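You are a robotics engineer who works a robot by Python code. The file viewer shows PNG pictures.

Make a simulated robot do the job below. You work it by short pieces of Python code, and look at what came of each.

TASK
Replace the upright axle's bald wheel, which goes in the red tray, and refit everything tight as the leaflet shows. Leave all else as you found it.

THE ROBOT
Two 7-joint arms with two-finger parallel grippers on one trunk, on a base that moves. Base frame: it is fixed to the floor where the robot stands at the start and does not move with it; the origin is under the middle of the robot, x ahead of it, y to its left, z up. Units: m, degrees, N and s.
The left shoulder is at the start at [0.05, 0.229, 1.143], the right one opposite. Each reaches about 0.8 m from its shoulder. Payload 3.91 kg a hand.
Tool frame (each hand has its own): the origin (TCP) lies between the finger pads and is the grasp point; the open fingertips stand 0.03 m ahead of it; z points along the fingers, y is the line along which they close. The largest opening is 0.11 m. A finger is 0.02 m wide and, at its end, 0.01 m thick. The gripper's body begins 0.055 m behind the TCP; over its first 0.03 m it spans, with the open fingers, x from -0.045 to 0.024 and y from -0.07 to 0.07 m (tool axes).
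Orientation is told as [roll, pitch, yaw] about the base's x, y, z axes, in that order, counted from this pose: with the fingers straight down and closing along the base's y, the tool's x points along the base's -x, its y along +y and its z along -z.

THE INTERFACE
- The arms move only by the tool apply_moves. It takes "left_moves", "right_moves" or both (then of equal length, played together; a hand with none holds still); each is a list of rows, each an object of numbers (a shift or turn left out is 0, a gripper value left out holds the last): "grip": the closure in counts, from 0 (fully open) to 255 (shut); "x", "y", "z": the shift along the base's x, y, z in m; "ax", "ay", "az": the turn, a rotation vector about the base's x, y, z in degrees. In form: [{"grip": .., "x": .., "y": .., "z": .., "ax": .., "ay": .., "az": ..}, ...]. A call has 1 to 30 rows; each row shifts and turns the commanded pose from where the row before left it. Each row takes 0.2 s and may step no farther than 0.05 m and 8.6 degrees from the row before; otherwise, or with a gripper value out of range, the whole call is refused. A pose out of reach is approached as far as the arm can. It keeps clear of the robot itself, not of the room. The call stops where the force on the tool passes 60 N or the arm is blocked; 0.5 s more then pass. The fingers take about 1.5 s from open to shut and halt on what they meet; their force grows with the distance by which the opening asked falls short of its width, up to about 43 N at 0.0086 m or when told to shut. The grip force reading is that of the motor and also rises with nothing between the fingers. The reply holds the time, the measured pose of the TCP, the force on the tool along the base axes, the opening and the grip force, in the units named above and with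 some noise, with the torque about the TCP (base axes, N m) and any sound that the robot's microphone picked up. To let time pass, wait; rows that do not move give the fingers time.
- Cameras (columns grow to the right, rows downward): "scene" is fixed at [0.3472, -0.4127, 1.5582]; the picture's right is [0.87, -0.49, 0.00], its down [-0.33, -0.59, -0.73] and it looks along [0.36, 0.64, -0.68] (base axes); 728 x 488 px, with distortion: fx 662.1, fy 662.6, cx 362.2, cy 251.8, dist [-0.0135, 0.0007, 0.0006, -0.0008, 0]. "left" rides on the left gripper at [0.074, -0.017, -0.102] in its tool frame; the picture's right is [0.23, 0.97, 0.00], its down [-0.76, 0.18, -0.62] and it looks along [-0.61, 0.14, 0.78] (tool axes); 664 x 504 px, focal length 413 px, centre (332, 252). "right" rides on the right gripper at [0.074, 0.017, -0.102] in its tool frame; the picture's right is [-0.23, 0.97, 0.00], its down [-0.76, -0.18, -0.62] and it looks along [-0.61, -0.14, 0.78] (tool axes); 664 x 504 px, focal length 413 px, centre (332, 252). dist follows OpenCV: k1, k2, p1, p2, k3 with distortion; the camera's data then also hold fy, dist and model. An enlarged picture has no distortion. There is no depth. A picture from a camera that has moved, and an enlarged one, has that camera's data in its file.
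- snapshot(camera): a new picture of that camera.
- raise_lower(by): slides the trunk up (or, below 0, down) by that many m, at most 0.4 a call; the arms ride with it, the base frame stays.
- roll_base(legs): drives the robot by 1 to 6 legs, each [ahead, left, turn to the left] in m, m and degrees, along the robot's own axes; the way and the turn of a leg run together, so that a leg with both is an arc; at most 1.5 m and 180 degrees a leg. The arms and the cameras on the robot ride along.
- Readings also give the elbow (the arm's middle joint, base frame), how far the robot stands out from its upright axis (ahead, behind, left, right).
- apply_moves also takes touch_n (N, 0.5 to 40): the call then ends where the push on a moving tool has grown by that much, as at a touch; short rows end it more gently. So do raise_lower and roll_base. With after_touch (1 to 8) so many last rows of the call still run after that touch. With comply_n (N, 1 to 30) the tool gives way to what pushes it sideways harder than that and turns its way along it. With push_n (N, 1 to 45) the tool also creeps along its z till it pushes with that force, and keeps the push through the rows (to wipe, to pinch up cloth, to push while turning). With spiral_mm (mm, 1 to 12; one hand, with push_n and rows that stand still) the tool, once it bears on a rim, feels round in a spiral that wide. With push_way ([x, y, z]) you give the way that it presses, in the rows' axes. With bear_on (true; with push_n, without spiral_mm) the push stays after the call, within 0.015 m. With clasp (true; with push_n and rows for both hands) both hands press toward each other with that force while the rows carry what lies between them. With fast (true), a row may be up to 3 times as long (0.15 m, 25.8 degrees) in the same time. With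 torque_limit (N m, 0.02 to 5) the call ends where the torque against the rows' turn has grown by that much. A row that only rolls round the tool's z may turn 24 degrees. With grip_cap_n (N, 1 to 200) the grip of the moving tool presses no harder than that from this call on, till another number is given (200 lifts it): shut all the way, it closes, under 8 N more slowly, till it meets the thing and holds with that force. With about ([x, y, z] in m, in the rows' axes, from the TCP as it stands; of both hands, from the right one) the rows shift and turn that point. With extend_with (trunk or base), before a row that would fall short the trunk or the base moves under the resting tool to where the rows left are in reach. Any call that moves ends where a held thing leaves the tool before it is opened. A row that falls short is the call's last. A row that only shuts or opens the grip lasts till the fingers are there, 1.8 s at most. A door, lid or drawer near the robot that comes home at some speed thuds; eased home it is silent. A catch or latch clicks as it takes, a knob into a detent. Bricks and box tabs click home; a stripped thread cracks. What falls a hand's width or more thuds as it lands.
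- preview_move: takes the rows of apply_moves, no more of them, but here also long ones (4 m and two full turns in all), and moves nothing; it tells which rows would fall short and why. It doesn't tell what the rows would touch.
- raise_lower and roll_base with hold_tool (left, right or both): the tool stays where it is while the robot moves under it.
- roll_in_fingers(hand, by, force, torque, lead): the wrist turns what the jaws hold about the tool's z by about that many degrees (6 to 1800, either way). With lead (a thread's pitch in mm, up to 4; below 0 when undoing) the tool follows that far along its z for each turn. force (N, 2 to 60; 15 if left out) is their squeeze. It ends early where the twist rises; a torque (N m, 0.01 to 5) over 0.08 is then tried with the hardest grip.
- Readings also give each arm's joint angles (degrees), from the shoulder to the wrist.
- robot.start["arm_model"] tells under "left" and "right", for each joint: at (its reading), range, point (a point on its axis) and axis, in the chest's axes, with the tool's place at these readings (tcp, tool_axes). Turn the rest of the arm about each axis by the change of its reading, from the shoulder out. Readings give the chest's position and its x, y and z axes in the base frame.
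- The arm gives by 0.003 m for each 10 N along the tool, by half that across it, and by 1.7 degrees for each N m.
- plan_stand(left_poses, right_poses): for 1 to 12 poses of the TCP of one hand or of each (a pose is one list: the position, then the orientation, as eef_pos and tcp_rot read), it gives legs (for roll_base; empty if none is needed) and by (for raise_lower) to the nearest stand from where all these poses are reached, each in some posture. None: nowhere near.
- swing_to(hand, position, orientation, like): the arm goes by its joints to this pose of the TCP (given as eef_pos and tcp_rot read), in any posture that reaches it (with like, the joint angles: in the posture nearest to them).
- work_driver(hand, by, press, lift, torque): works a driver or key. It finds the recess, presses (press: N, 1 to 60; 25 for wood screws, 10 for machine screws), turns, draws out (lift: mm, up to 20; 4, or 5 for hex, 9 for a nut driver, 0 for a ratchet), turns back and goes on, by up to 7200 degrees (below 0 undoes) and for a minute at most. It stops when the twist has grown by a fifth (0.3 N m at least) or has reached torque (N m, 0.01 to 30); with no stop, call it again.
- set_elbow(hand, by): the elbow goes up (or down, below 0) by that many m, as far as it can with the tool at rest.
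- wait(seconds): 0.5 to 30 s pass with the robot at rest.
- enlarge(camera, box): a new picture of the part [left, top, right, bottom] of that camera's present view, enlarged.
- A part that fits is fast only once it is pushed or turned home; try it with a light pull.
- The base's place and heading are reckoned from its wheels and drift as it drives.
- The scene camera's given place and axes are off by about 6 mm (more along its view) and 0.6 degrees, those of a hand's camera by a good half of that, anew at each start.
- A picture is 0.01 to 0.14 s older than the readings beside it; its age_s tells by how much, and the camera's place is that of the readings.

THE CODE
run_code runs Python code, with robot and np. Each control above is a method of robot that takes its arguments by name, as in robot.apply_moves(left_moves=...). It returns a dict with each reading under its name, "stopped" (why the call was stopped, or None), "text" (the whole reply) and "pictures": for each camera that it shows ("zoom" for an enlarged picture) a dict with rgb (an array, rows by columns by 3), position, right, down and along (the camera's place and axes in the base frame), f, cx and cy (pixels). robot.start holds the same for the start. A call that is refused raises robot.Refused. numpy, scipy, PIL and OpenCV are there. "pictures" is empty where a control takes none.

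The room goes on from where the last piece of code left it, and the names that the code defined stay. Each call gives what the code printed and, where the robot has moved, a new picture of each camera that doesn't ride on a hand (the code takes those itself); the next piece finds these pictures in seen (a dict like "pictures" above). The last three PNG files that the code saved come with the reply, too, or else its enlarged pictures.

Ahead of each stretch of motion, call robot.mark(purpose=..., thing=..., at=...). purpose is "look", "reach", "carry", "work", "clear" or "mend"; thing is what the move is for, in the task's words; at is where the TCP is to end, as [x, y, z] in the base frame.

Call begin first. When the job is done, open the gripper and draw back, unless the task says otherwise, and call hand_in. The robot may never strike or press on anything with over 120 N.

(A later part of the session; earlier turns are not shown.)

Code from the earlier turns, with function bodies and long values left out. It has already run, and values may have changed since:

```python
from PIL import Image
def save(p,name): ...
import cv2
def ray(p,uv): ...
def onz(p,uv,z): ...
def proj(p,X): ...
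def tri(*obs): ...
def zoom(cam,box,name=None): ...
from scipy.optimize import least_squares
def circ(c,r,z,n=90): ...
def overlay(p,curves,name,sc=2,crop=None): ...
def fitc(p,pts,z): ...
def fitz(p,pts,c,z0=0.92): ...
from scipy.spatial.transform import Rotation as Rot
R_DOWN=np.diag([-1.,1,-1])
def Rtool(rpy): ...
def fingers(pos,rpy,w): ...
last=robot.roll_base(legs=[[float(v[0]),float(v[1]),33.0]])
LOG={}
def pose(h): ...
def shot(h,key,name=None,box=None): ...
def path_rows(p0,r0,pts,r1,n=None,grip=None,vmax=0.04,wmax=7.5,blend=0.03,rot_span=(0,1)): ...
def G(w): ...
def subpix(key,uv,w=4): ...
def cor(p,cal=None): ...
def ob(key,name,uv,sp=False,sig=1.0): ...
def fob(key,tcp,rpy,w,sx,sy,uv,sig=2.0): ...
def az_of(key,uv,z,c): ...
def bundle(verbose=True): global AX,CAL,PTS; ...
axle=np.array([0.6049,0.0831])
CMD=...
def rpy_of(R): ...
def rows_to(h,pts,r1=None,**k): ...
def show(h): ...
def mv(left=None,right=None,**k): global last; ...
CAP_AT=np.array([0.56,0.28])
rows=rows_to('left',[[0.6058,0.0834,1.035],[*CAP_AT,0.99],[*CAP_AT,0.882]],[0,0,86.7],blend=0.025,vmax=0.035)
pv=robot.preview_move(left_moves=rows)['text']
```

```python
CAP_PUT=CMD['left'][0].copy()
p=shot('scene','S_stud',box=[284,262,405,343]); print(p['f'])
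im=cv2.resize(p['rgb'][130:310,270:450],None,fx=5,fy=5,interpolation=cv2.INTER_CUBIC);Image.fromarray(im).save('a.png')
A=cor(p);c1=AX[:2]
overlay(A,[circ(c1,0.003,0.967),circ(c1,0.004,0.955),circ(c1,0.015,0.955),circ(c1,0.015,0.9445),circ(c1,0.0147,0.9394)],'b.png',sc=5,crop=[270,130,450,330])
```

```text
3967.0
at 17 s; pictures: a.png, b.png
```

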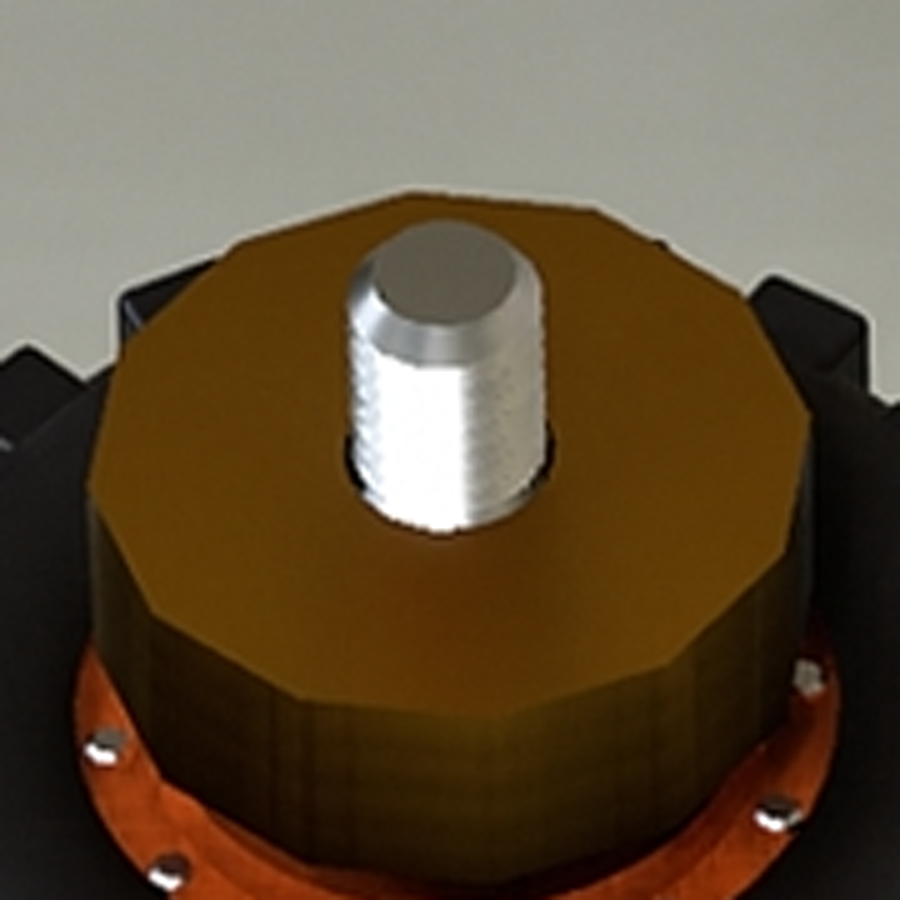

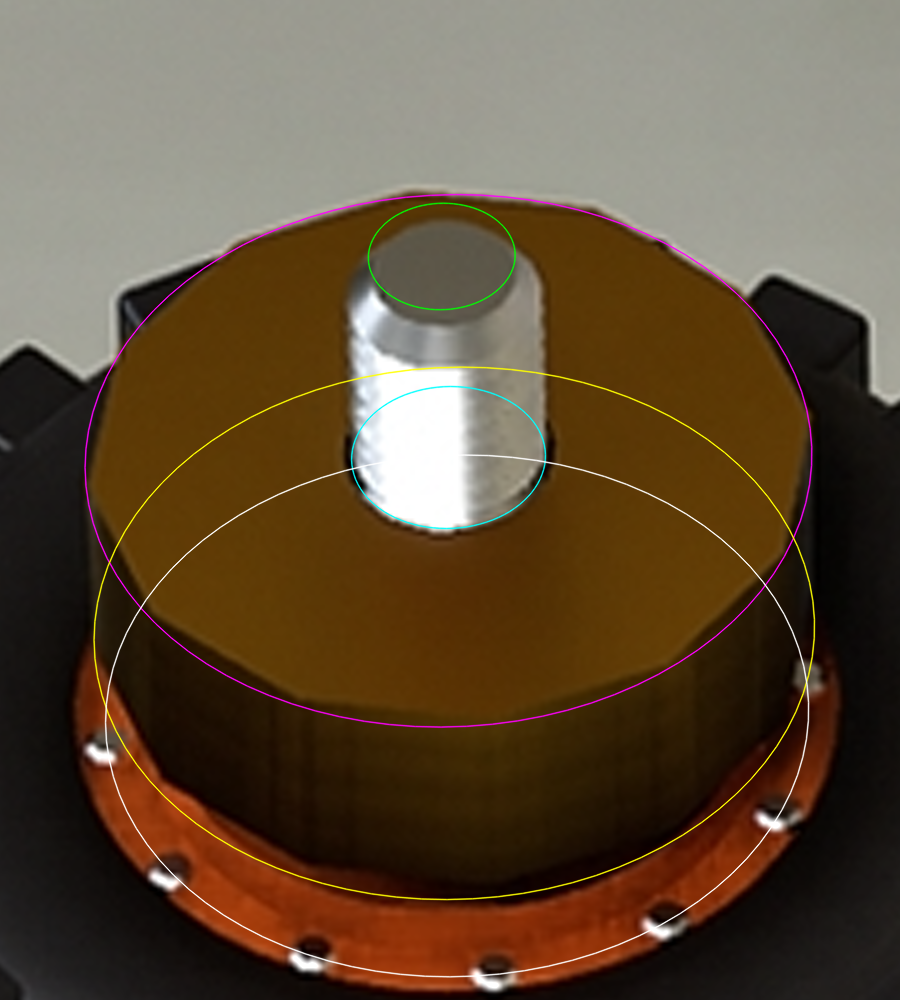

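```python
V=[(88,485),(152,612),(303,698),(498,716),(668,664),(783,555),(811,418),(748,297),(597,210),(412,191),(243,243),(122,350)]
print([az_of('S_stud',(270+(u+.5)/5-.5,130+(v+.5)/5-.5),0.955,AX[:2])[0]%30 for u,v in V])
axle=np.array([0.6056,0.0832])
robot.mark(purpose='clear',thing='cap',at=[*CAP_AT,0.92])
mv(left=[{'grip':G(0.046)}])
robot.mark(purpose='reach',thing='nut on the axle',at=[*axle,0.9755])
mv(left=rows_to('left',[[*CAP_AT,0.98],[*axle,1.03],[*axle,0.9755]],[0,0,84.5],blend=0.03,vmax=0.035)+[{}])
shot('left','L8z','b.png',box=[230,70,450,270]);shot('scene','S_L8','c.png',box=[284,262,405,343])
```

```text
[np.float64(5.900000000000006), np.float64(5.800000000000011), np.float64(7.099999999999994), np.float64(9.099999999999994), np.float64(8.5), np.float64(8.199999999999989), np.float64(8.100000000000023), np.float64(6.3), np.float64(7.100000000000001), np.float64(6.900000000000006), np.float64(5.799999999999997), np.float64(5.900000000000006)]
left t 18.0 pos [0.559, 0.2812, 0.8703] rot [-0.1, 0.0, 86.6] cmd [0.56   0.28   0.8702] [ 0.   0.  86.7] F [0.5, 0.4, 0.2] T [0.0, -0.03, 0.02] w 0.0459 gf 0.0 J [87.3, 19.6, -102.0, 63.4, -86.5, 77.3, -82.7] chestz 1.1427 stopped None
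    ['left_mean force: [-0.31, -0.26, -0.11]', 'right_mean force: [-0.14, -0.12, 0.37]']
left t 21.2 pos [0.6055, 0.0828, 0.9757] rot [0.2, 0.2, 84.5] cmd [0.6056 0.0832 0.9755] [ 0.   0.  84.5] F [0.0, 0.0, -0.2] T [0.0, -0.02, -0.03] w 0.0459 gf 0.1 J [96.4, -2.4, -95.9, 62.1, -81.2, 87.7, -64.5] chestz 1.1428 stopped None
at 21 s; pictures: scene, b.png, c.png
```

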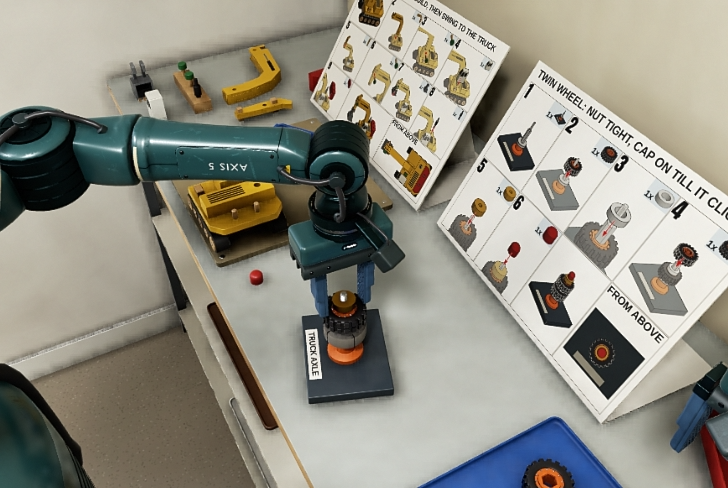

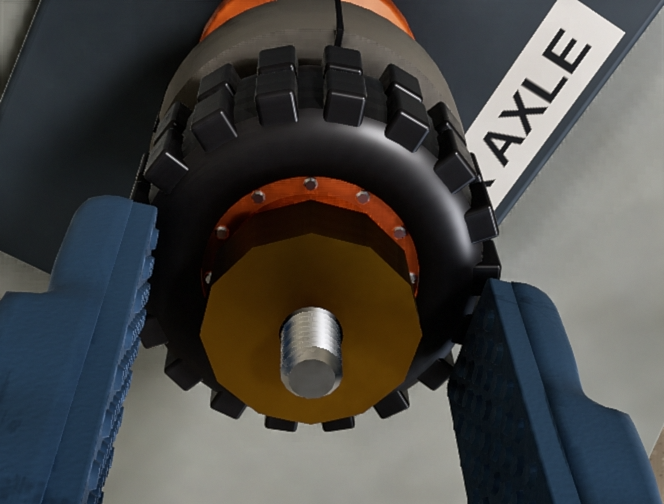

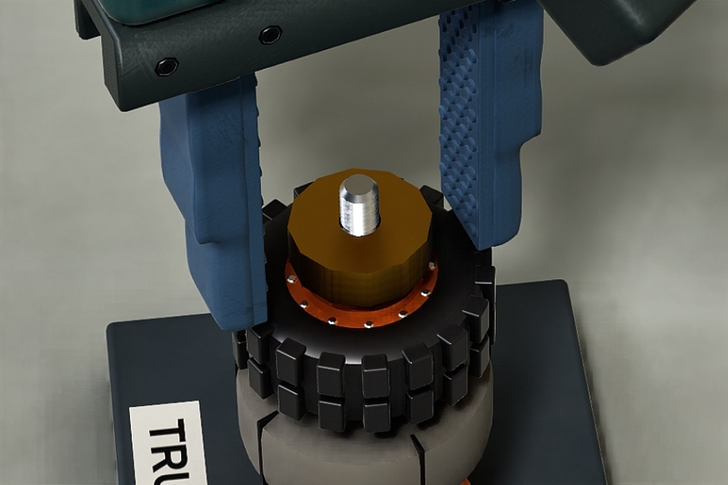

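```python
shot('left','L8zz','a.png',box=[278,150,389,234])
robot.mark(purpose='work',thing='nut on the axle',at=[*axle,0.9755])
mv(left=[{'az':-2.0,'grip':255},{'grip':255},{},{}],grip_cap_n=200)
mv(left=[{'az':3}]*5+[{},{}],torque_limit=0.9)
shot('left','L9z','b.png',box=[230,70,450,270]);shot('scene','S_L9','c.png',box=[284,262,405,343])
```

```text
left t 22.1 pos [0.606, 0.0828, 0.9762] rot [0.2, 0.1, 82.6] cmd [0.6056 0.0832 0.9755] [ 0.   0.  82.5] F [2.4, 0.7, 1.0] T [0.01, -0.03, 0.13] w 0.028 gf 43.0 J [96.4, -2.4, -95.8, 62.0, -81.3, 87.7, -66.3] chestz 1.1428 stopped None
    ['left_mean force: [0.92, 0.12, 0.24]', 'right_mean force: [-0.02, -0.03, -0.1]']
left t 23.6 pos [0.6055, 0.0828, 0.9762] rot [0.1, 0.1, 97.2] cmd [0.6056 0.0832 0.9755] [ 0.   0.  97.5] F [2.0, 3.1, 0.0] T [0.01, -0.03, -0.19] w 0.028 gf 43.2 J [97.3, -2.4, -97.4, 62.4, -79.8, 86.6, -51.7] chestz 1.1436 stopped None
    ['left_mean force: [1.92, 1.59, 0.21]', 'right_mean force: [-0.27, -0.08, -0.38]']
at 24 s; pictures: scene, a.png, b.png, c.png
```

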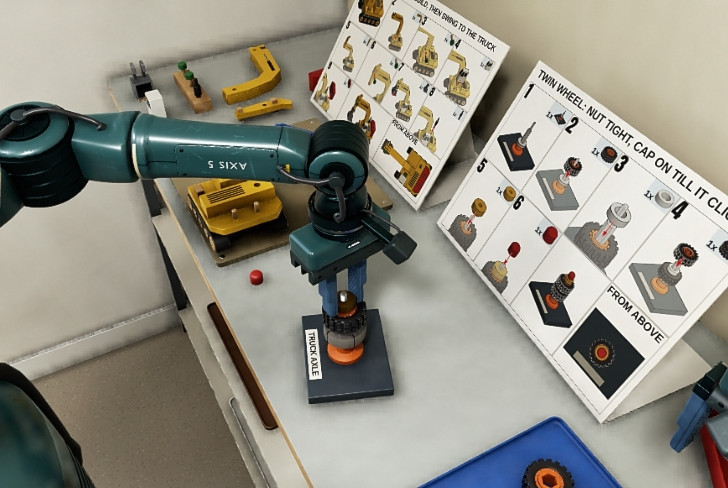

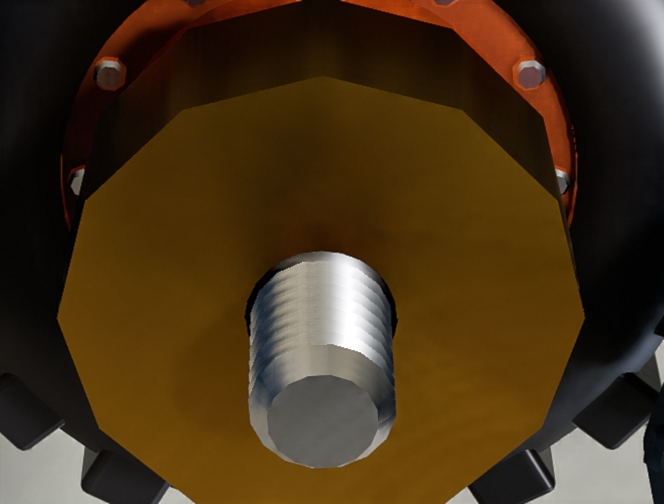

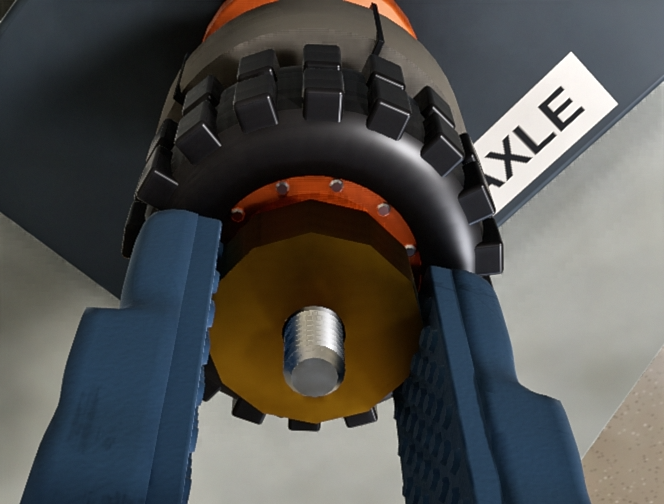

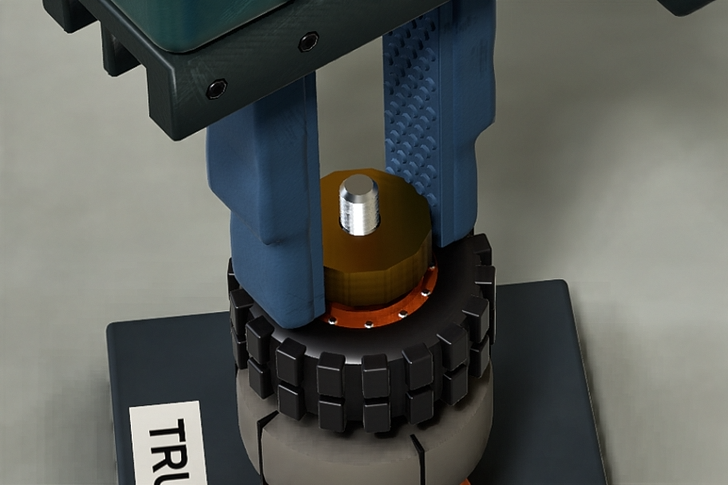

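```python
def crop(key,box,sc=4,gamma=1.0):
    im=LOG[key]['rgb'][box[1]:box[3],box[0]:box[2]]
    im=(255*(im/255.)**gamma).astype(np.uint8)
    return cv2.resize(im,None,fx=sc,fy=sc,interpolation=cv2.INTER_CUBIC)
Image.fromarray(np.hstack([crop(k,[270,150,450,340],4,0.6) for k in ('S_L8','S_L9')])).save('a.png')
shot('left','L9zz',box=[278,150,389,234])
Image.fromarray(np.hstack([crop(k,[0,0,664,504],1,0.6) for k in ('L8zz','L9zz')])).save('b.png')
```

```text
at 24 s; pictures: a.png, b.png
```

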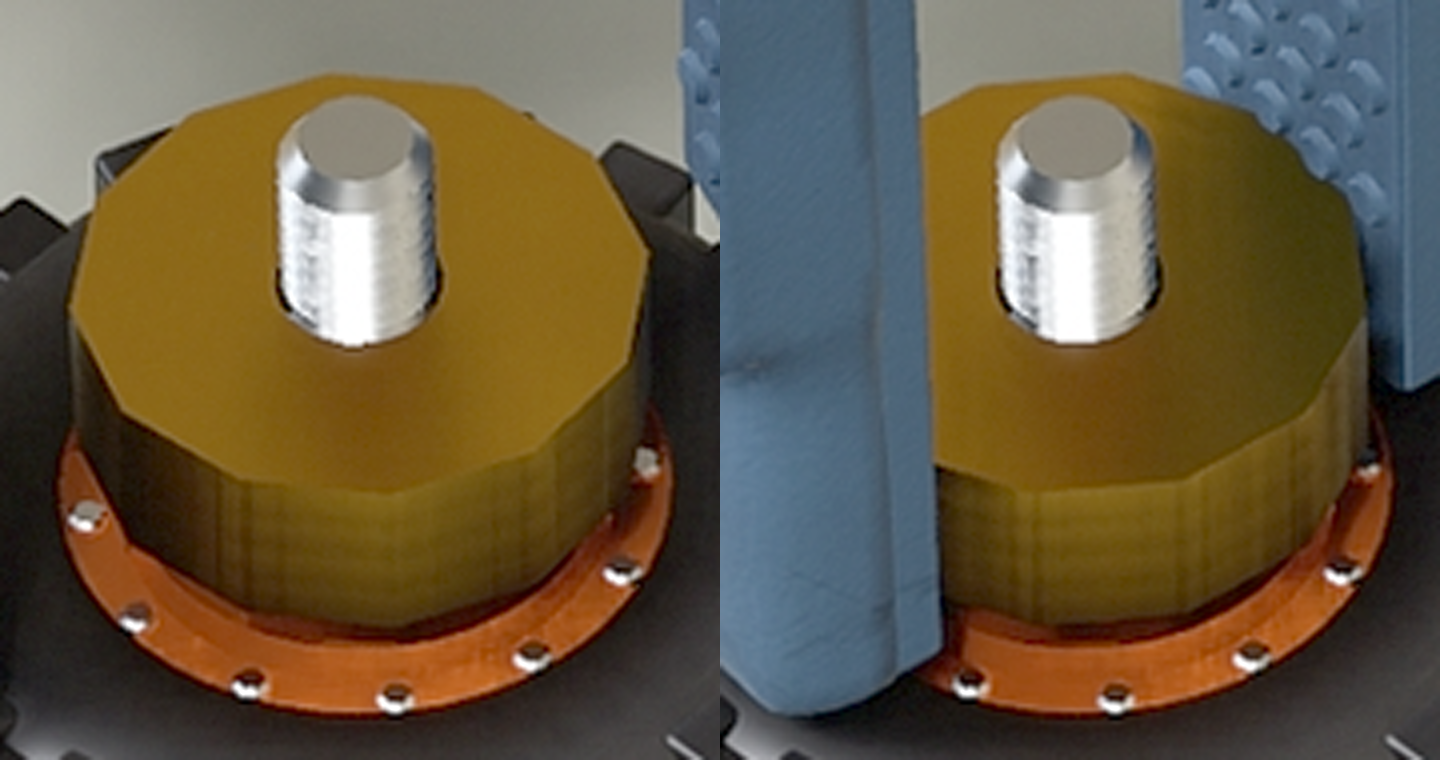

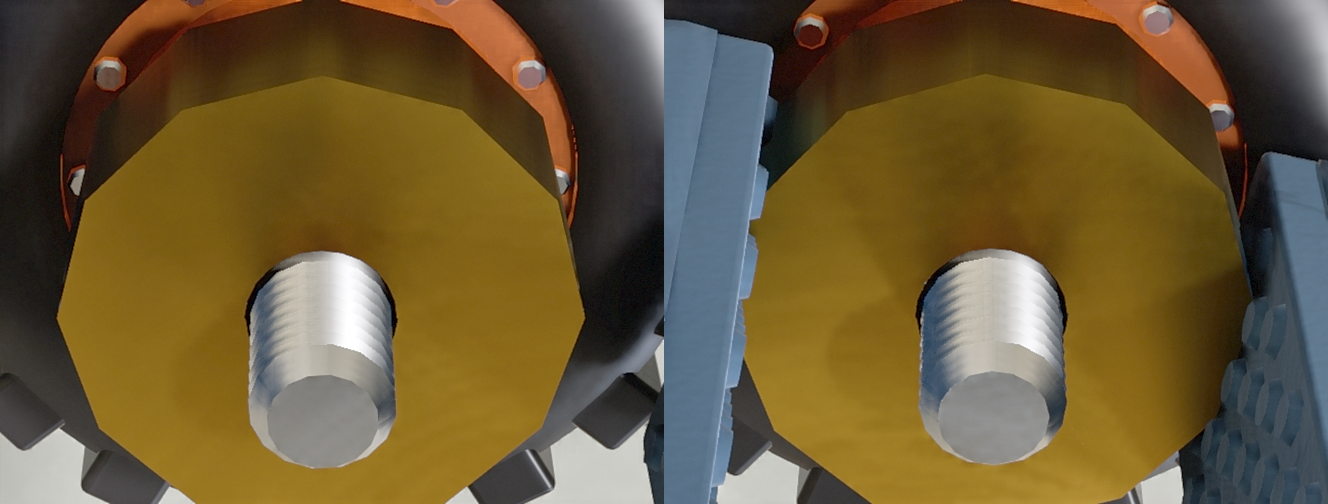

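```python
robot.mark(purpose='work',thing='nut on the axle',at=[*axle,0.997])
last=robot.roll_in_fingers(hand='left',by=-720,force=20,torque=0.6,lead=-1.25)
print(last['text'])
shot('left','L10z','b.png',box=[230,70,450,270]);p=shot('scene','S_L10','c.png',box=[284,262,405,343])
```

```text
time: 48.8
left_eef_pos: [0.6058, 0.0827, 0.9808]
left_tcp_rot: [0.5, 0.2, -82.6]
left_force: [-0.9, 0.5, 0.0]
left_mean force: [-0.02, 0.29, -1.96]
left_wrist_torque: [-0.04, -0.03, -0.04]
left_grip_width: 0.0448
left_gripper_force: 0.0
left_joint angles: [98.5, -2.5, -98.5, 62.8, -78.7, 85.8, 128.9]
left_elbow: [0.3379, 0.2202, 1.1871]
right_eef_pos: [0.7354, -0.3505, 1.0844]
right_tcp_rot: [0.4, 0.2, 4.9]
right_force: [-0.1, 0.1, -0.7]
right_mean force: [-0.01, 0.04, 0.06]
right_wrist_torque: [0.01, -0.02, -0.04]
right_grip_width: 0.1103
right_gripper_force: 0.1
right_joint angles: [97.2, 83.1, -73.8, 93.5, -87.2, 113.1, -140.8]
right_elbow: [0.5215, -0.5306, 1.1566]
trunk travel left (down, up): [-0.363, 0.14]
robot x, y, heading: [0.1436, -0.1364, 32.8]
stands out: [0.565, 0.295, 0.295, 0.587]
chest position: [0.1447, -0.1371, 1.1436]
chest axes: [[0.8397, 0.543, -0.0001], [-0.543, 0.8397, 0.0], [0.0001, 0.0, 1.0]]
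fingers rolled: -720.0
strokes: 5
at 49 s; pictures: scene, b.png, c.png
```

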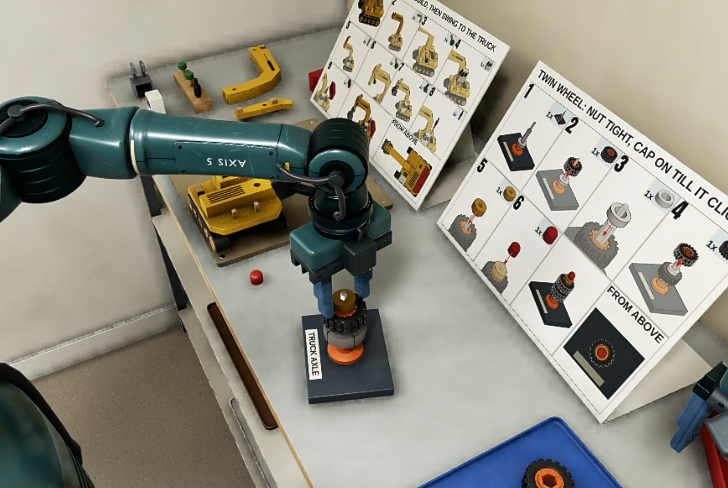

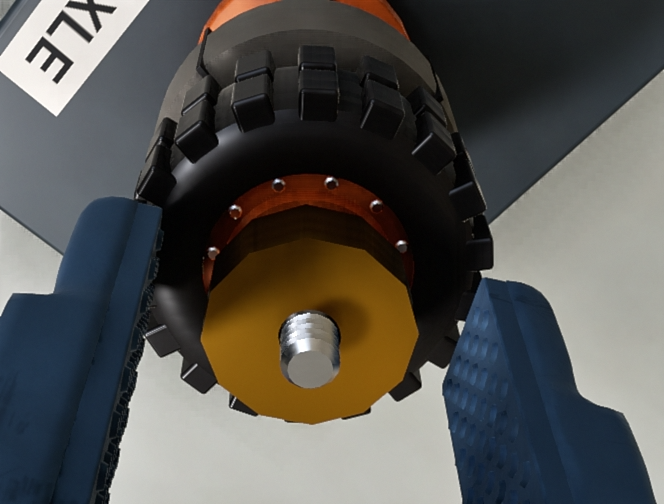

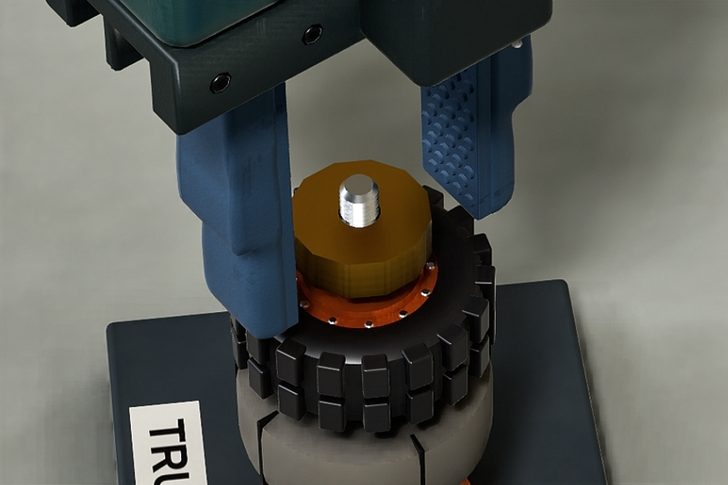

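```python
def fit_bolts(key,pts,z=None,r=0.0147):
    z=AX[2] if z is None else z
    P=np.array([onz(cor(LOG[key]),uv,z)[:2] for uv in pts])
    return P
def toolpose(p):
    # tool pose implied by the nominal camera data of a picture
    Rc=np.stack([p['right'],p['down'],p['along']],1);Rt=Rc@HE[p['cam']][1].T
    return p['position']-Rt@HE[p['cam']][0],Rt
HE={}
for h in ('left','right'):
    ts=[];Rs=[]
    for k,p in LOG.items():
        if p['cam']==h:
            Rt=Rtool(p['rpy']);ts.append(Rt.T@(p['position']-p['tcp']));Rs.append(Rt.T@np.stack([p['right'],p['down'],p['along']],1))
    HE[h]=(np.mean(ts,0),Rot.from_matrix(Rs).mean().as_matrix());print(h,HE[h][0],np.std(ts,0))
def intool(key):
    p=dict(LOG[key]);t,Rc=HE[p['cam']];p['position']=t;p['right'],p['down'],p['along']=Rc.T
    return cor(p)
def ring_in_tool(key,pts,r=0.0147,step=30,z0=0.03):
    C=intool(key)
    d=onz(C,pts[0],z0);d2=onz(C,pts[1],z0)
    a0=np.arctan2(d[1],d[0]);sg=np.sign(d[0]*d2[1]-d[1]*d2[0])
    def f(x):
        t=x[3]+sg*np.radians(step)*np.arange(len(pts))
        return (proj(C,np.stack([x[0]+r*np.cos(t),x[1]+r*np.sin(t),np.full(len(t),x[2])],1))-np.array(pts)).ravel()
    s_=least_squares(f,[0,0,z0,a0],x_scale=[.001,.001,.001,.05]);return s_.x[:3],round(np.degrees(s_.x[3])%step,1),round(np.abs(s_.fun).max(),1)
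print(ring_in_tool('L8z',[(223,232),(258,198),(311,184),(363,197),(400,232)]))
print(ring_in_tool('L9z',[(238,214),(282,188),(336,186),(383,210),(410,251)]))
print(ring_in_tool('L10z',[(213,255),(235,212),(278,186),(332,184),(377,206),(402,246)]))
print(onz(intool('L8z'),(311,378),0.010),onz(intool('L9z'),(315,377),0.010),onz(intool('L10z'),(310,368),0.0146))
print(ring_in_tool('L10z',[(201,340),(213,289),(253,250),(310,237),(367,250),(406,289),(419,340)],r=0.015))
print(ring_in_tool('L8zz',[(57,318),(85,200),(183,110),(322,76),(461,109),(557,198),(584,317)],r=0.015))
```

```text
left [ 0.0731 -0.0171 -0.101 ] [0.0007 0.0005 0.0006]
right [ 0.0736  0.0164 -0.1021] [0.0002 0.0006 0.0007]
(array([-0.0001,  0.0004,  0.0374]), np.float64(16.6), np.float64(0.7))
(array([-0.0001,  0.0006,  0.0376]), np.float64(29.8), np.float64(0.9))
(array([-0.0016,  0.0004,  0.0415]), np.float64(29.3), np.float64(0.9))
[ 0.0004 -0.      0.01  ] [0.0007 0.0004 0.01  ] [-0.0011  0.0002  0.0146]
(array([-0.0011,  0.0003,  0.0222]), np.float64(16.9), np.float64(2.6))
(array([0.0004, 0.0001, 0.0205]), np.float64(16.8), np.float64(1.7))
at 49 s; pictures: none, as the robot has not moved
```

```python
HE['left']=(np.array([0.074,-0.0174,-0.1016]),HE['left'][1]);HE['right']=(np.array([0.074,0.017,-0.102]),HE['right'][1])
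last=robot.roll_in_fingers(hand='left',by=-1800,force=20,torque=0.6,lead=-1.0)
show('left')
shot('left','L11z','b.png',box=[230,70,450,270]);p=shot('scene','S_L11','c.png',box=[284,262,405,343])
```

```text
left t 80.6 pos [0.6059, 0.0819, 0.987] rot [0.1, 0.3, -62.7] cmd [0.6056 0.0832 0.9755] [ 0.   0.  97.5] F [-0.5, -0.2, 0.1] T [0.0, 0.0, 0.03] w 0.0285 gf 21.0 J [96.8, -2.8, -94.3, 61.8, -82.1, 89.4, 148.8] chestz 1.1436 stopped it has come off its thread and is still held
    ['fingers rolled: -740.0', 'strokes: 5', 'stopped: it has come off its thread and is still held']
at 81 s; pictures: scene, b.png, c.png
```

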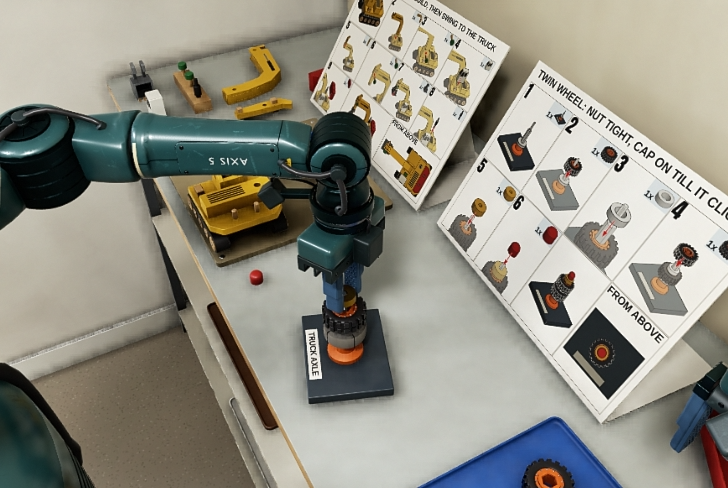

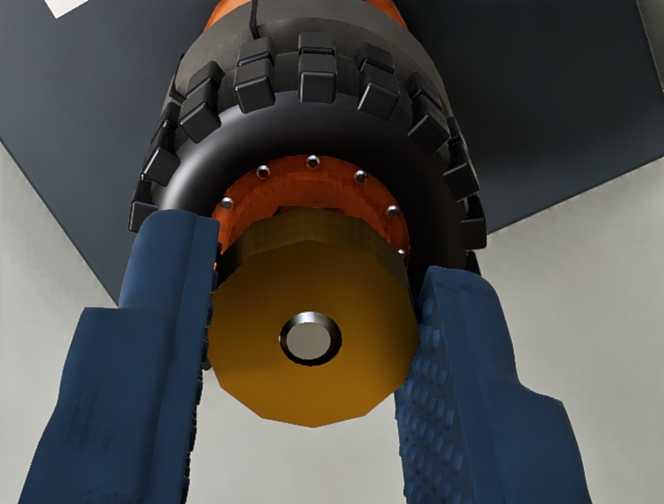

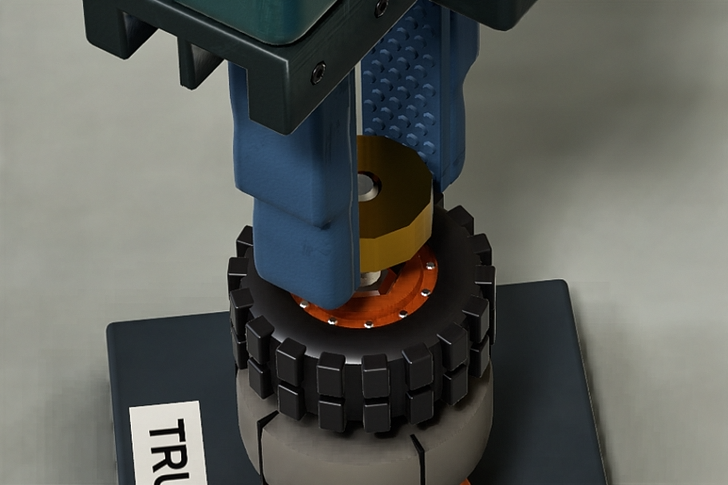

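```python
print(toolpose(LOG['L11z'])[0],toolpose(LOG['L10z'])[0],toolpose(LOG['L9z'])[0],toolpose(LOG['L8z'])[0])
print(ring_in_tool('L11z',[(228,205),(264,173),(313,162),(362,177),(393,212)]))
print(ring_in_tool('L11z',[(214,293),(255,252),(310,240),(367,252),(406,293),(419,342)],r=0.015))
CMD['left']=[np.array([0.6058,0.0823,0.987]),np.array([0.1,0.1,-62.6])]
NUT_OFF=CMD['left'][0].copy()
NUT_AT=np.array([0.56,0.238])
rows=rows_to('left',[[0.6058,0.0823,1.04],[*NUT_AT,0.99],[*NUT_AT,0.877]],[0,0,-92],blend=0.025,vmax=0.03)
pv=robot.preview_move(left_moves=rows)['text'];print(pv,len(rows));print(rows[:4])
if pv.startswith('every'):
    robot.mark(purpose='carry',thing='nut',at=[*NUT_AT,0.870])
    mv(left=rows)
    mv(left=[{'z':-0.002}]*6,touch_n=2.5)
    shot('left','L12z','b.png',box=[230,70,450,270]);shot('scene','S_L12','c.png',box=[284,262,405,343])
```

```text
[0.6055 0.0824 0.9864] [0.6063 0.082  0.9799] [0.6051 0.0849 0.9763] [0.606  0.084  0.9746]
(array([-0.0009,  0.0002,  0.0485]), np.float64(19.5), np.float64(0.6))
(array([-0.0008,  0.0002,  0.0222]), np.float64(17.3), np.float64(2.7))
every row is in reach 15
[{'x': 0.0, 'y': 0.0, 'z': 0.003751868890017551, 'ax': -0.0014324101349846756, 'ay': 0.0009055320976712808, 'az': -0.3484432317042498}, {'x': 0.0, 'y': 0.0, 'z': 0.011255606670052543, 'ax': -0.004297230404954027, 'ay': 0.0027165962930138423, 'az': -1.0453296951127493}, {'x': -0.00012119176560443368, 'y': 0.00041199908088632164, 'z': 0.01873654624323251, 'ax': -0.007162050674923382, 'ay': 0.004527660488356406, 'az': -1.7422161585212497}, {'x': -0.005154866016569559, 'y': 0.017524293423141643, 'z': 0.013116136335184603, 'ax': -0.009937345311456187, 'ay': 0.00628212892759451, 'az': -2.417324919948233}]
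left t 84.1 pos [0.5596, 0.2381, 0.8769] rot [-0.3, 0.1, -91.8] cmd [0.56  0.238 0.877] [  0.   0. -92.] F [-0.5, -0.2, -1.6] T [0.03, 0.01, -0.01] w 0.0283 gf 41.3 J [86.0, 17.8, -98.1, 68.5, -90.2, 80.2, 106.3] chestz 1.1436 stopped None
left t 85.4 pos [0.5607, 0.2374, 0.8736] rot [-0.2, 0.1, -91.8] cmd [0.56   0.238  0.8736] [  0.   0. -92.] F [-0.1, 0.4, 0.6] T [0.01, -0.04, 0.04] w 0.0283 gf 41.5 J [85.7, 17.7, -98.3, 68.3, -90.4, 79.9, 106.3] chestz 1.1436 stopped stopped in row 4 (left hand): the force on the tool changed by as much as was asked; the commanded pose now lies on the row's line, as far along as the tool got
    ["stopped in row 4 (left hand): the force on the tool changed by as much as was asked; the commanded pose now lies on the row's line, as far along as the tool got"]
at 85 s; pictures: scene, b.png, c.png
```

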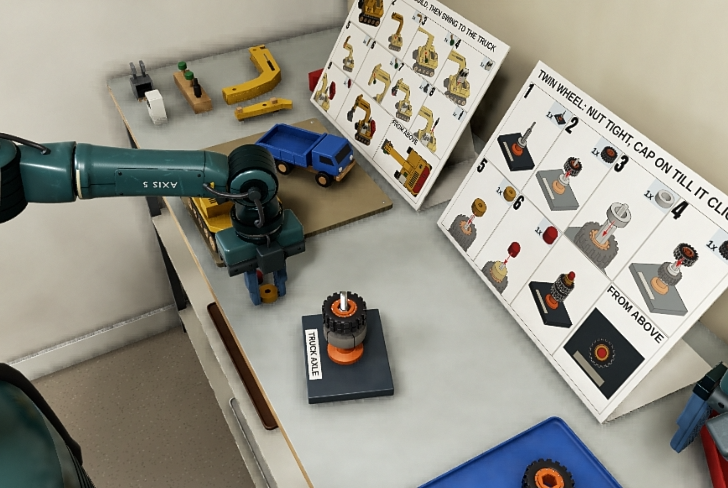

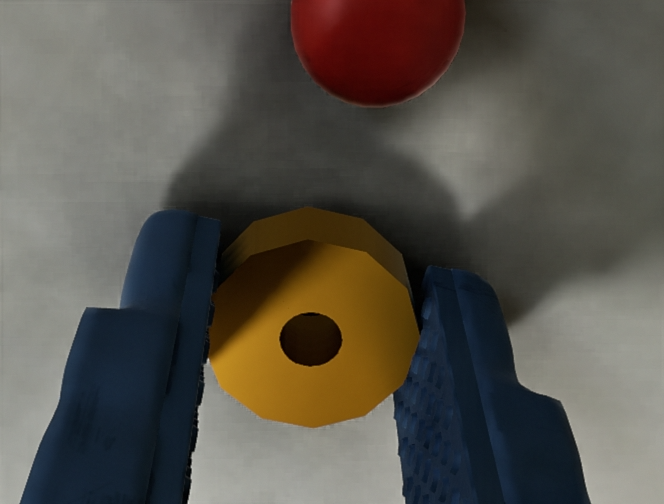

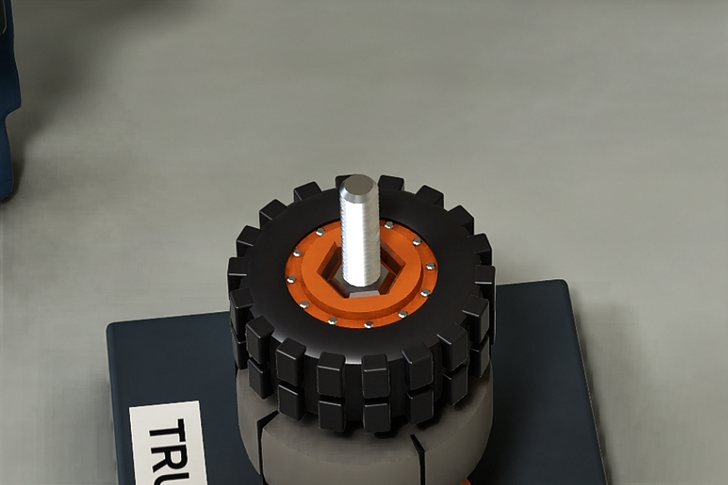

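```python
NUT_PUT=CMD['left'][0].copy()
Image.fromarray(crop('S_L12',[220,165,505,440],4,0.7)).save('a.png')
lug=[(237,264),(240,297),(259,326),(291,348),(331,360),(375,362),(416,352),(452,331),(477,303),(485,272),(481,242),(461,215),(429,194),(391,183),(306,190),(272,208),(247,234)]
print([az_of('S_L12',uv,0.9395,AX[:2]) for uv in lug]);print([az_of('S_L12',uv,0.9395,AX[:2])[0]%18 for uv in lug])
```

```text
[(np.float64(145.0), np.float64(0.0261)), (np.float64(165.6), np.float64(0.026)), (np.float64(185.9), np.float64(0.0256)), (np.float64(206.5), np.float64(0.0252)), (np.float64(226.9), np.float64(0.025)), (np.float64(247.7), np.float64(0.0251)), (np.float64(267.8), np.float64(0.0251)), (np.float64(289.1), np.float64(0.0253)), (np.float64(310.0), np.float64(0.0258)), (np.float64(329.6), np.float64(0.0259)), (np.float64(348.4), np.float64(0.0265)), (np.float64(7.7), np.float64(0.0264)), (np.float64(27.7), np.float64(0.0263)), (np.float64(47.0), np.float64(0.0262)), (np.float64(87.4), np.float64(0.0265)), (np.float64(106.5), np.float64(0.0266)), (np.float64(126.0), np.float64(0.0266))]
[np.float64(1.0), np.float64(3.5999999999999943), np.float64(5.900000000000006), np.float64(8.5), np.float64(10.900000000000006), np.float64(13.699999999999989), np.float64(15.800000000000011), np.float64(1.1000000000000227), np.float64(4.0), np.float64(5.600000000000023), np.float64(6.399999999999977), np.float64(7.7), np.float64(9.7), np.float64(11.0), np.float64(15.400000000000006), np.float64(16.5), np.float64(0.0)]
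at 85 s; pictures: a.png
```

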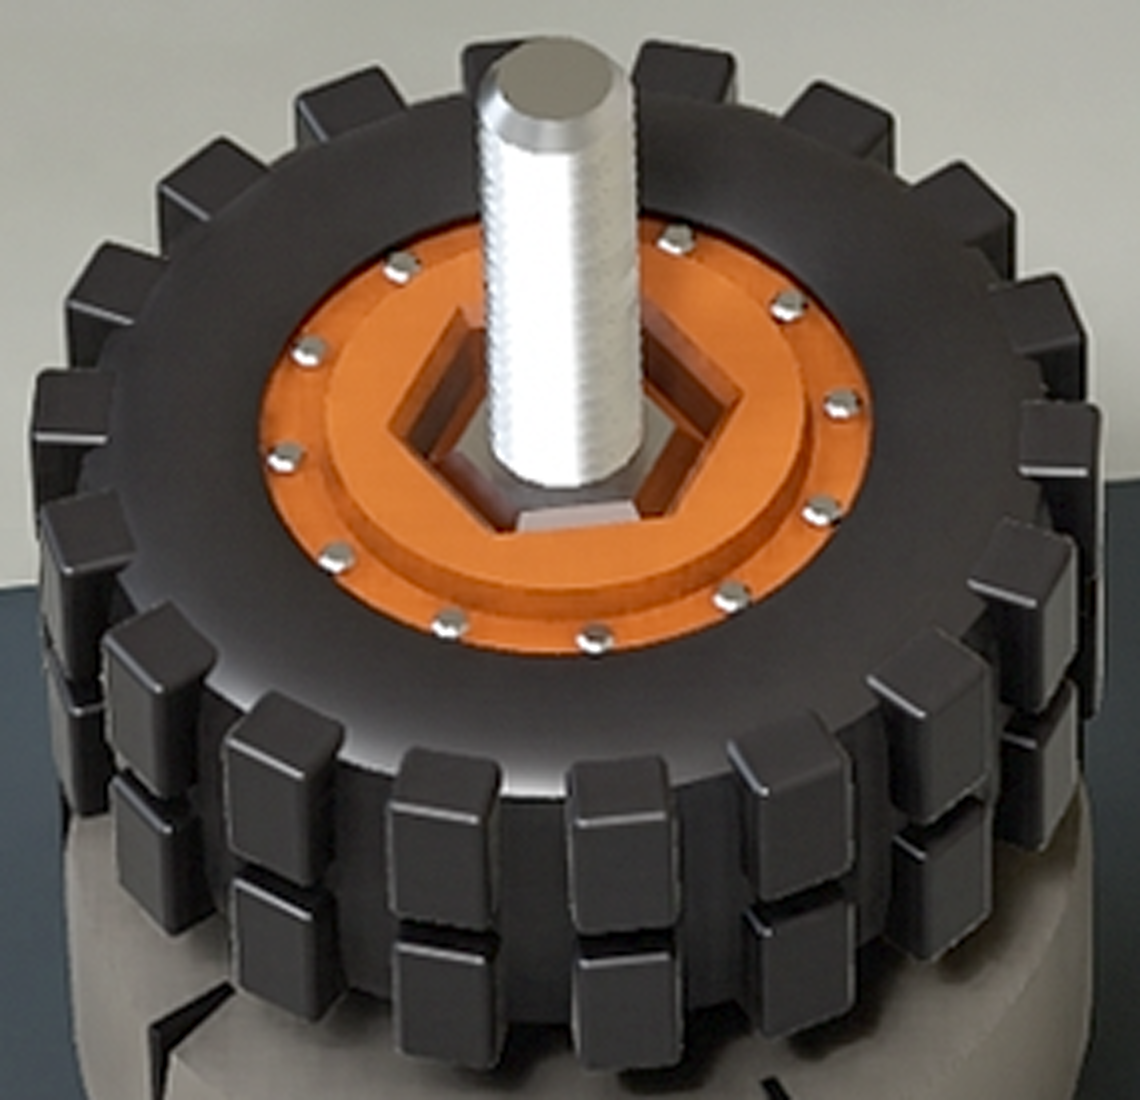

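```python
axle=np.array([0.6058,0.0824])
robot.mark(purpose='clear',thing='nut',at=[*NUT_AT,0.92])
mv(left=[{'grip':G(0.046)}])
robot.mark(purpose='reach',thing='upper (good) wheel on the axle',at=[*axle,0.9535])
rows=rows_to('left',[[*NUT_AT,0.985],[*axle,1.03],[*axle,0.9535]],[0,0,-92.5],blend=0.03,vmax=0.035)+[{}]
for w in rows[3:-1]: w['grip']=G(0.074)
mv(left=rows)
shot('left','L13z','b.png',box=[215,90,455,300]);shot('scene','S_L13','c.png',box=[284,262,405,343])
```

```text
left t 85.9 pos [0.5606, 0.2374, 0.8735] rot [-0.2, 0.1, -91.8] cmd [0.56   0.238  0.8736] [  0.   0. -92.] F [-0.9, 0.6, 0.3] T [0.03, -0.01, 0.0] w 0.0463 gf 0.1 J [85.7, 17.7, -98.3, 68.3, -90.5, 79.9, 106.3] chestz 1.1436 stopped None
    ['left_mean force: [0.12, 0.23, -0.21]', 'right_mean force: [-0.15, 0.0, 0.33]']
left t 89.0 pos [0.6059, 0.0809, 0.9531] rot [-0.1, 0.3, -92.3] cmd [0.6058 0.0824 0.9535] [  0.    0.  -92.5] F [-0.1, 0.5, -0.9] T [0.01, 0.0, 0.0] w 0.0743 gf 0.1 J [92.7, -2.7, -94.5, 62.1, -85.7, 87.4, 119.5] chestz 1.1436 stopped None
at 89 s; pictures: scene, b.png, c.png
```

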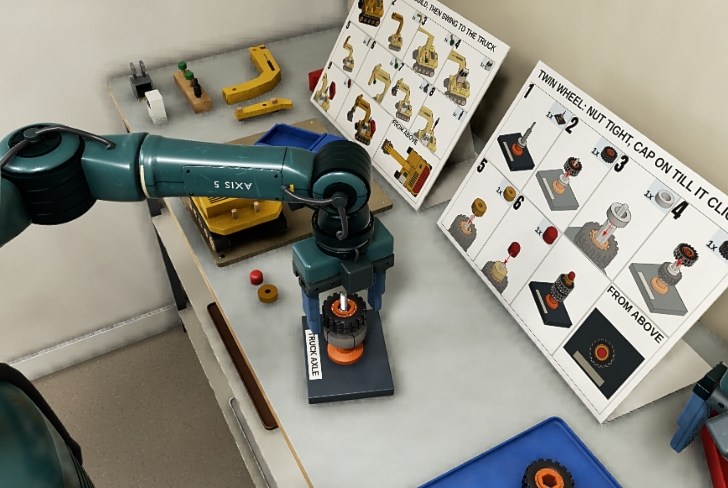

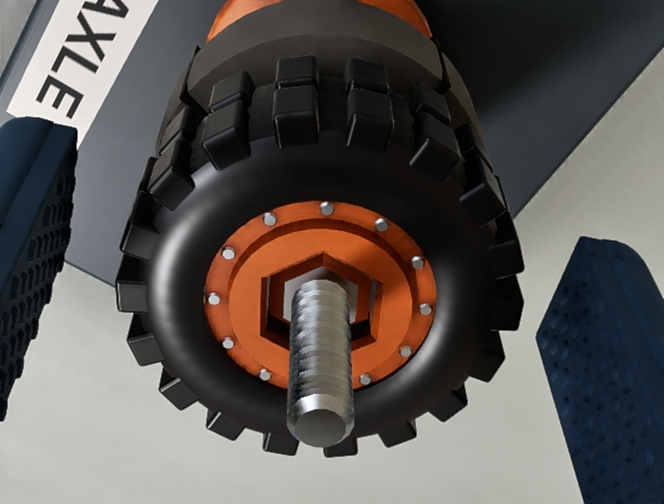

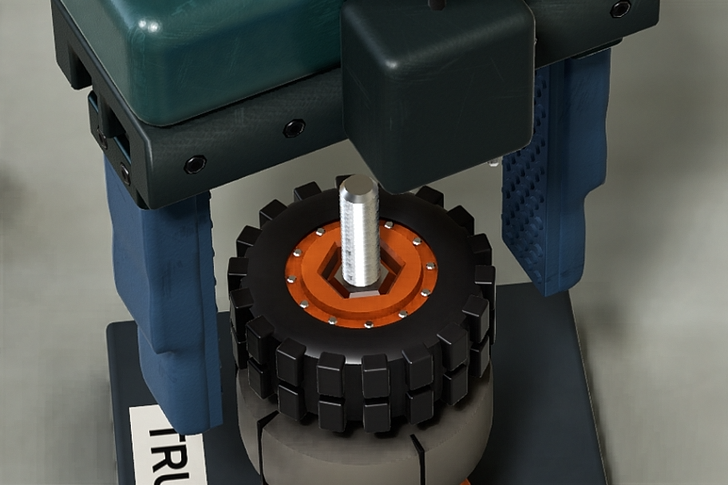

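```python
print(ring_in_tool('L13z',[(265,375),(228,344),(214,299),(228,253),(269,219),(327,208),(381,225),(417,263),(425,309),(405,352),(364,380)],z0=0.015))
robot.mark(purpose='reach',thing='upper (good) wheel on the axle',at=[*axle,0.9535])
mv(left=[{'grip':255},{},{}],grip_cap_n=22)
shot('left','L14z','b.png',box=[215,90,455,300]);shot('scene','S_L14','c.png',box=[284,262,405,343])
WHEEL_ON=[CMD['left'][0].copy(),CMD['left'][1].copy()]
```

```text
(array([-0.0004, -0.0004,  0.0139]), np.float64(20.3), np.float64(1.1))
left t 90.5 pos [0.6057, 0.0809, 0.953] rot [-0.1, 0.3, -92.3] cmd [0.6058 0.0824 0.9535] [  0.    0.  -92.5] F [-0.9, 0.3, 0.5] T [0.03, -0.02, 0.0] w 0.0545 gf 20.1 J [92.7, -2.7, -94.5, 62.2, -85.7, 87.4, 119.5] chestz 1.1436 stopped None
    ['left_mean force: [-0.26, 0.08, 0.05]', 'right_mean force: [-0.03, 0.11, 0.17]']
at 91 s; pictures: scene, b.png, c.png
```

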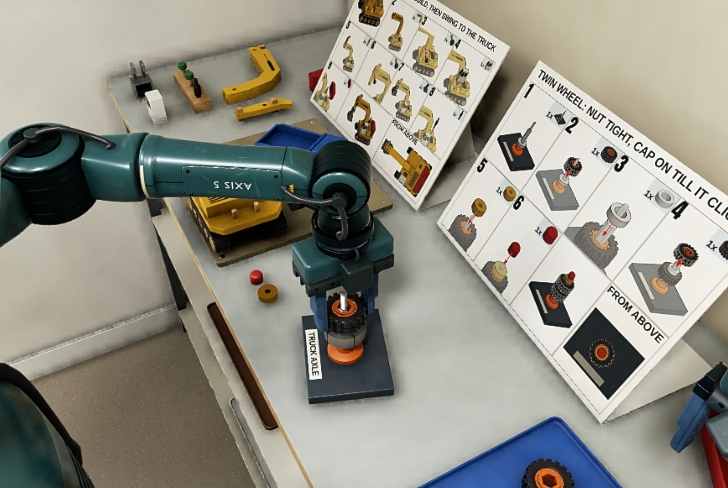

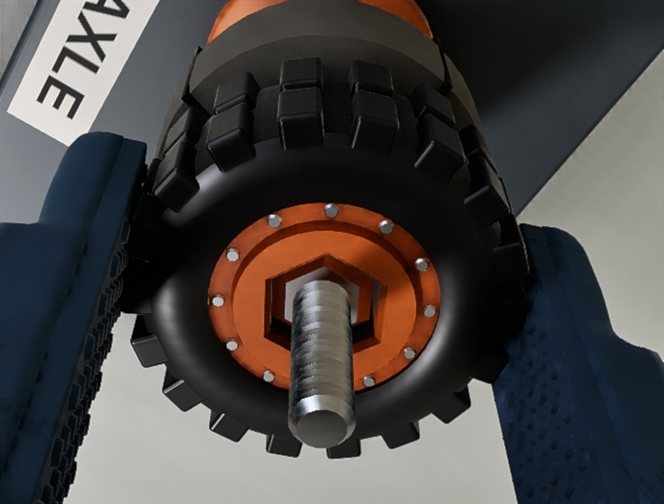

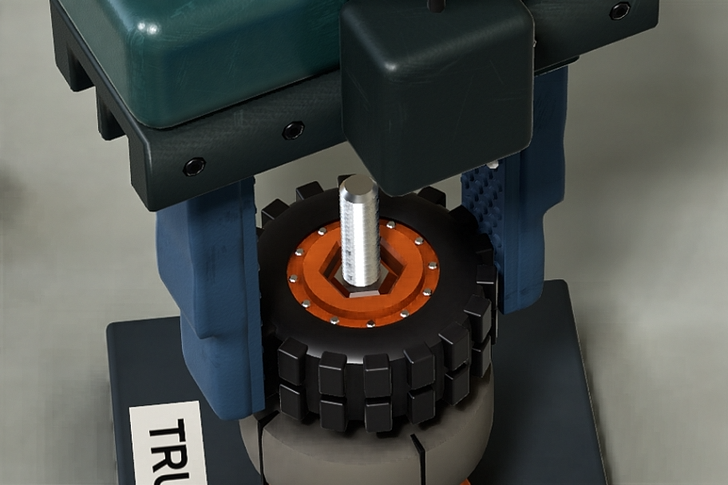

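```python
WHEEL_AT=np.array([0.555,-0.055])
robot.mark(purpose='carry',thing='upper (good) wheel',at=[*WHEEL_AT,0.874])
mv(left=[{'z':0.005}]*5,touch_n=10)
if not last['stopped']:
    rows=rows_to('left',[[*axle,1.04],[*WHEEL_AT,1.01],[*WHEEL_AT,0.881]],None,blend=0.022,vmax=0.03)
    pv=robot.preview_move(left_moves=rows)['text'];print(pv,len(rows))
    if pv.startswith('every'):
        mv(left=rows)
        mv(left=[{'z':-0.002}]*7,touch_n=2.5)
shot('left','L15z','b.png',box=[215,90,455,300]);shot('scene','S_L15','c.png',box=[284,280,405,361])
```

```text
left t 92.0 pos [0.6059, 0.0809, 0.9787] rot [-0.1, 0.3, -92.2] cmd [0.6058 0.0824 0.9785] [  0.    0.  -92.5] F [-0.7, 0.2, 0.4] T [-0.01, -0.02, -0.01] w 0.0545 gf 20.3 J [95.0, -2.7, -93.1, 61.9, -84.3, 89.7, 119.3] chestz 1.1436 stopped None
every row is in reach 15
left t 95.3 pos [0.5546, -0.0567, 0.8802] rot [-0.1, 0.3, -92.3] cmd [ 0.555 -0.055  0.881] [  0.    0.  -92.5] F [-0.2, -0.2, 0.5] T [0.02, 0.0, 0.04] w 0.0545 gf 20.4 J [87.4, -13.7, -101.0, 72.0, -89.3, 79.6, 140.7] chestz 1.1436 stopped None
left t 97.2 pos [0.556, -0.0581, 0.87] rot [-0.1, 0.3, -92.3] cmd [ 0.555 -0.055  0.87 ] [  0.    0.  -92.5] F [0.0, -0.3, 1.0] T [0.03, 0.05, -0.04] w 0.0545 gf 20.3 J [86.4, -13.9, -101.9, 71.4, -89.9, 78.8, 140.5] chestz 1.1435 stopped stopped in row 7 (left hand): the force on the tool changed by as much as was asked; the commanded pose now lies on the row's line, as far along as the tool got
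    ["stopped in row 7 (left hand): the force on the tool changed by as much as was asked; the commanded pose now lies on the row's line, as far along as the tool got"]
at 97 s; pictures: scene, b.png, c.png
```

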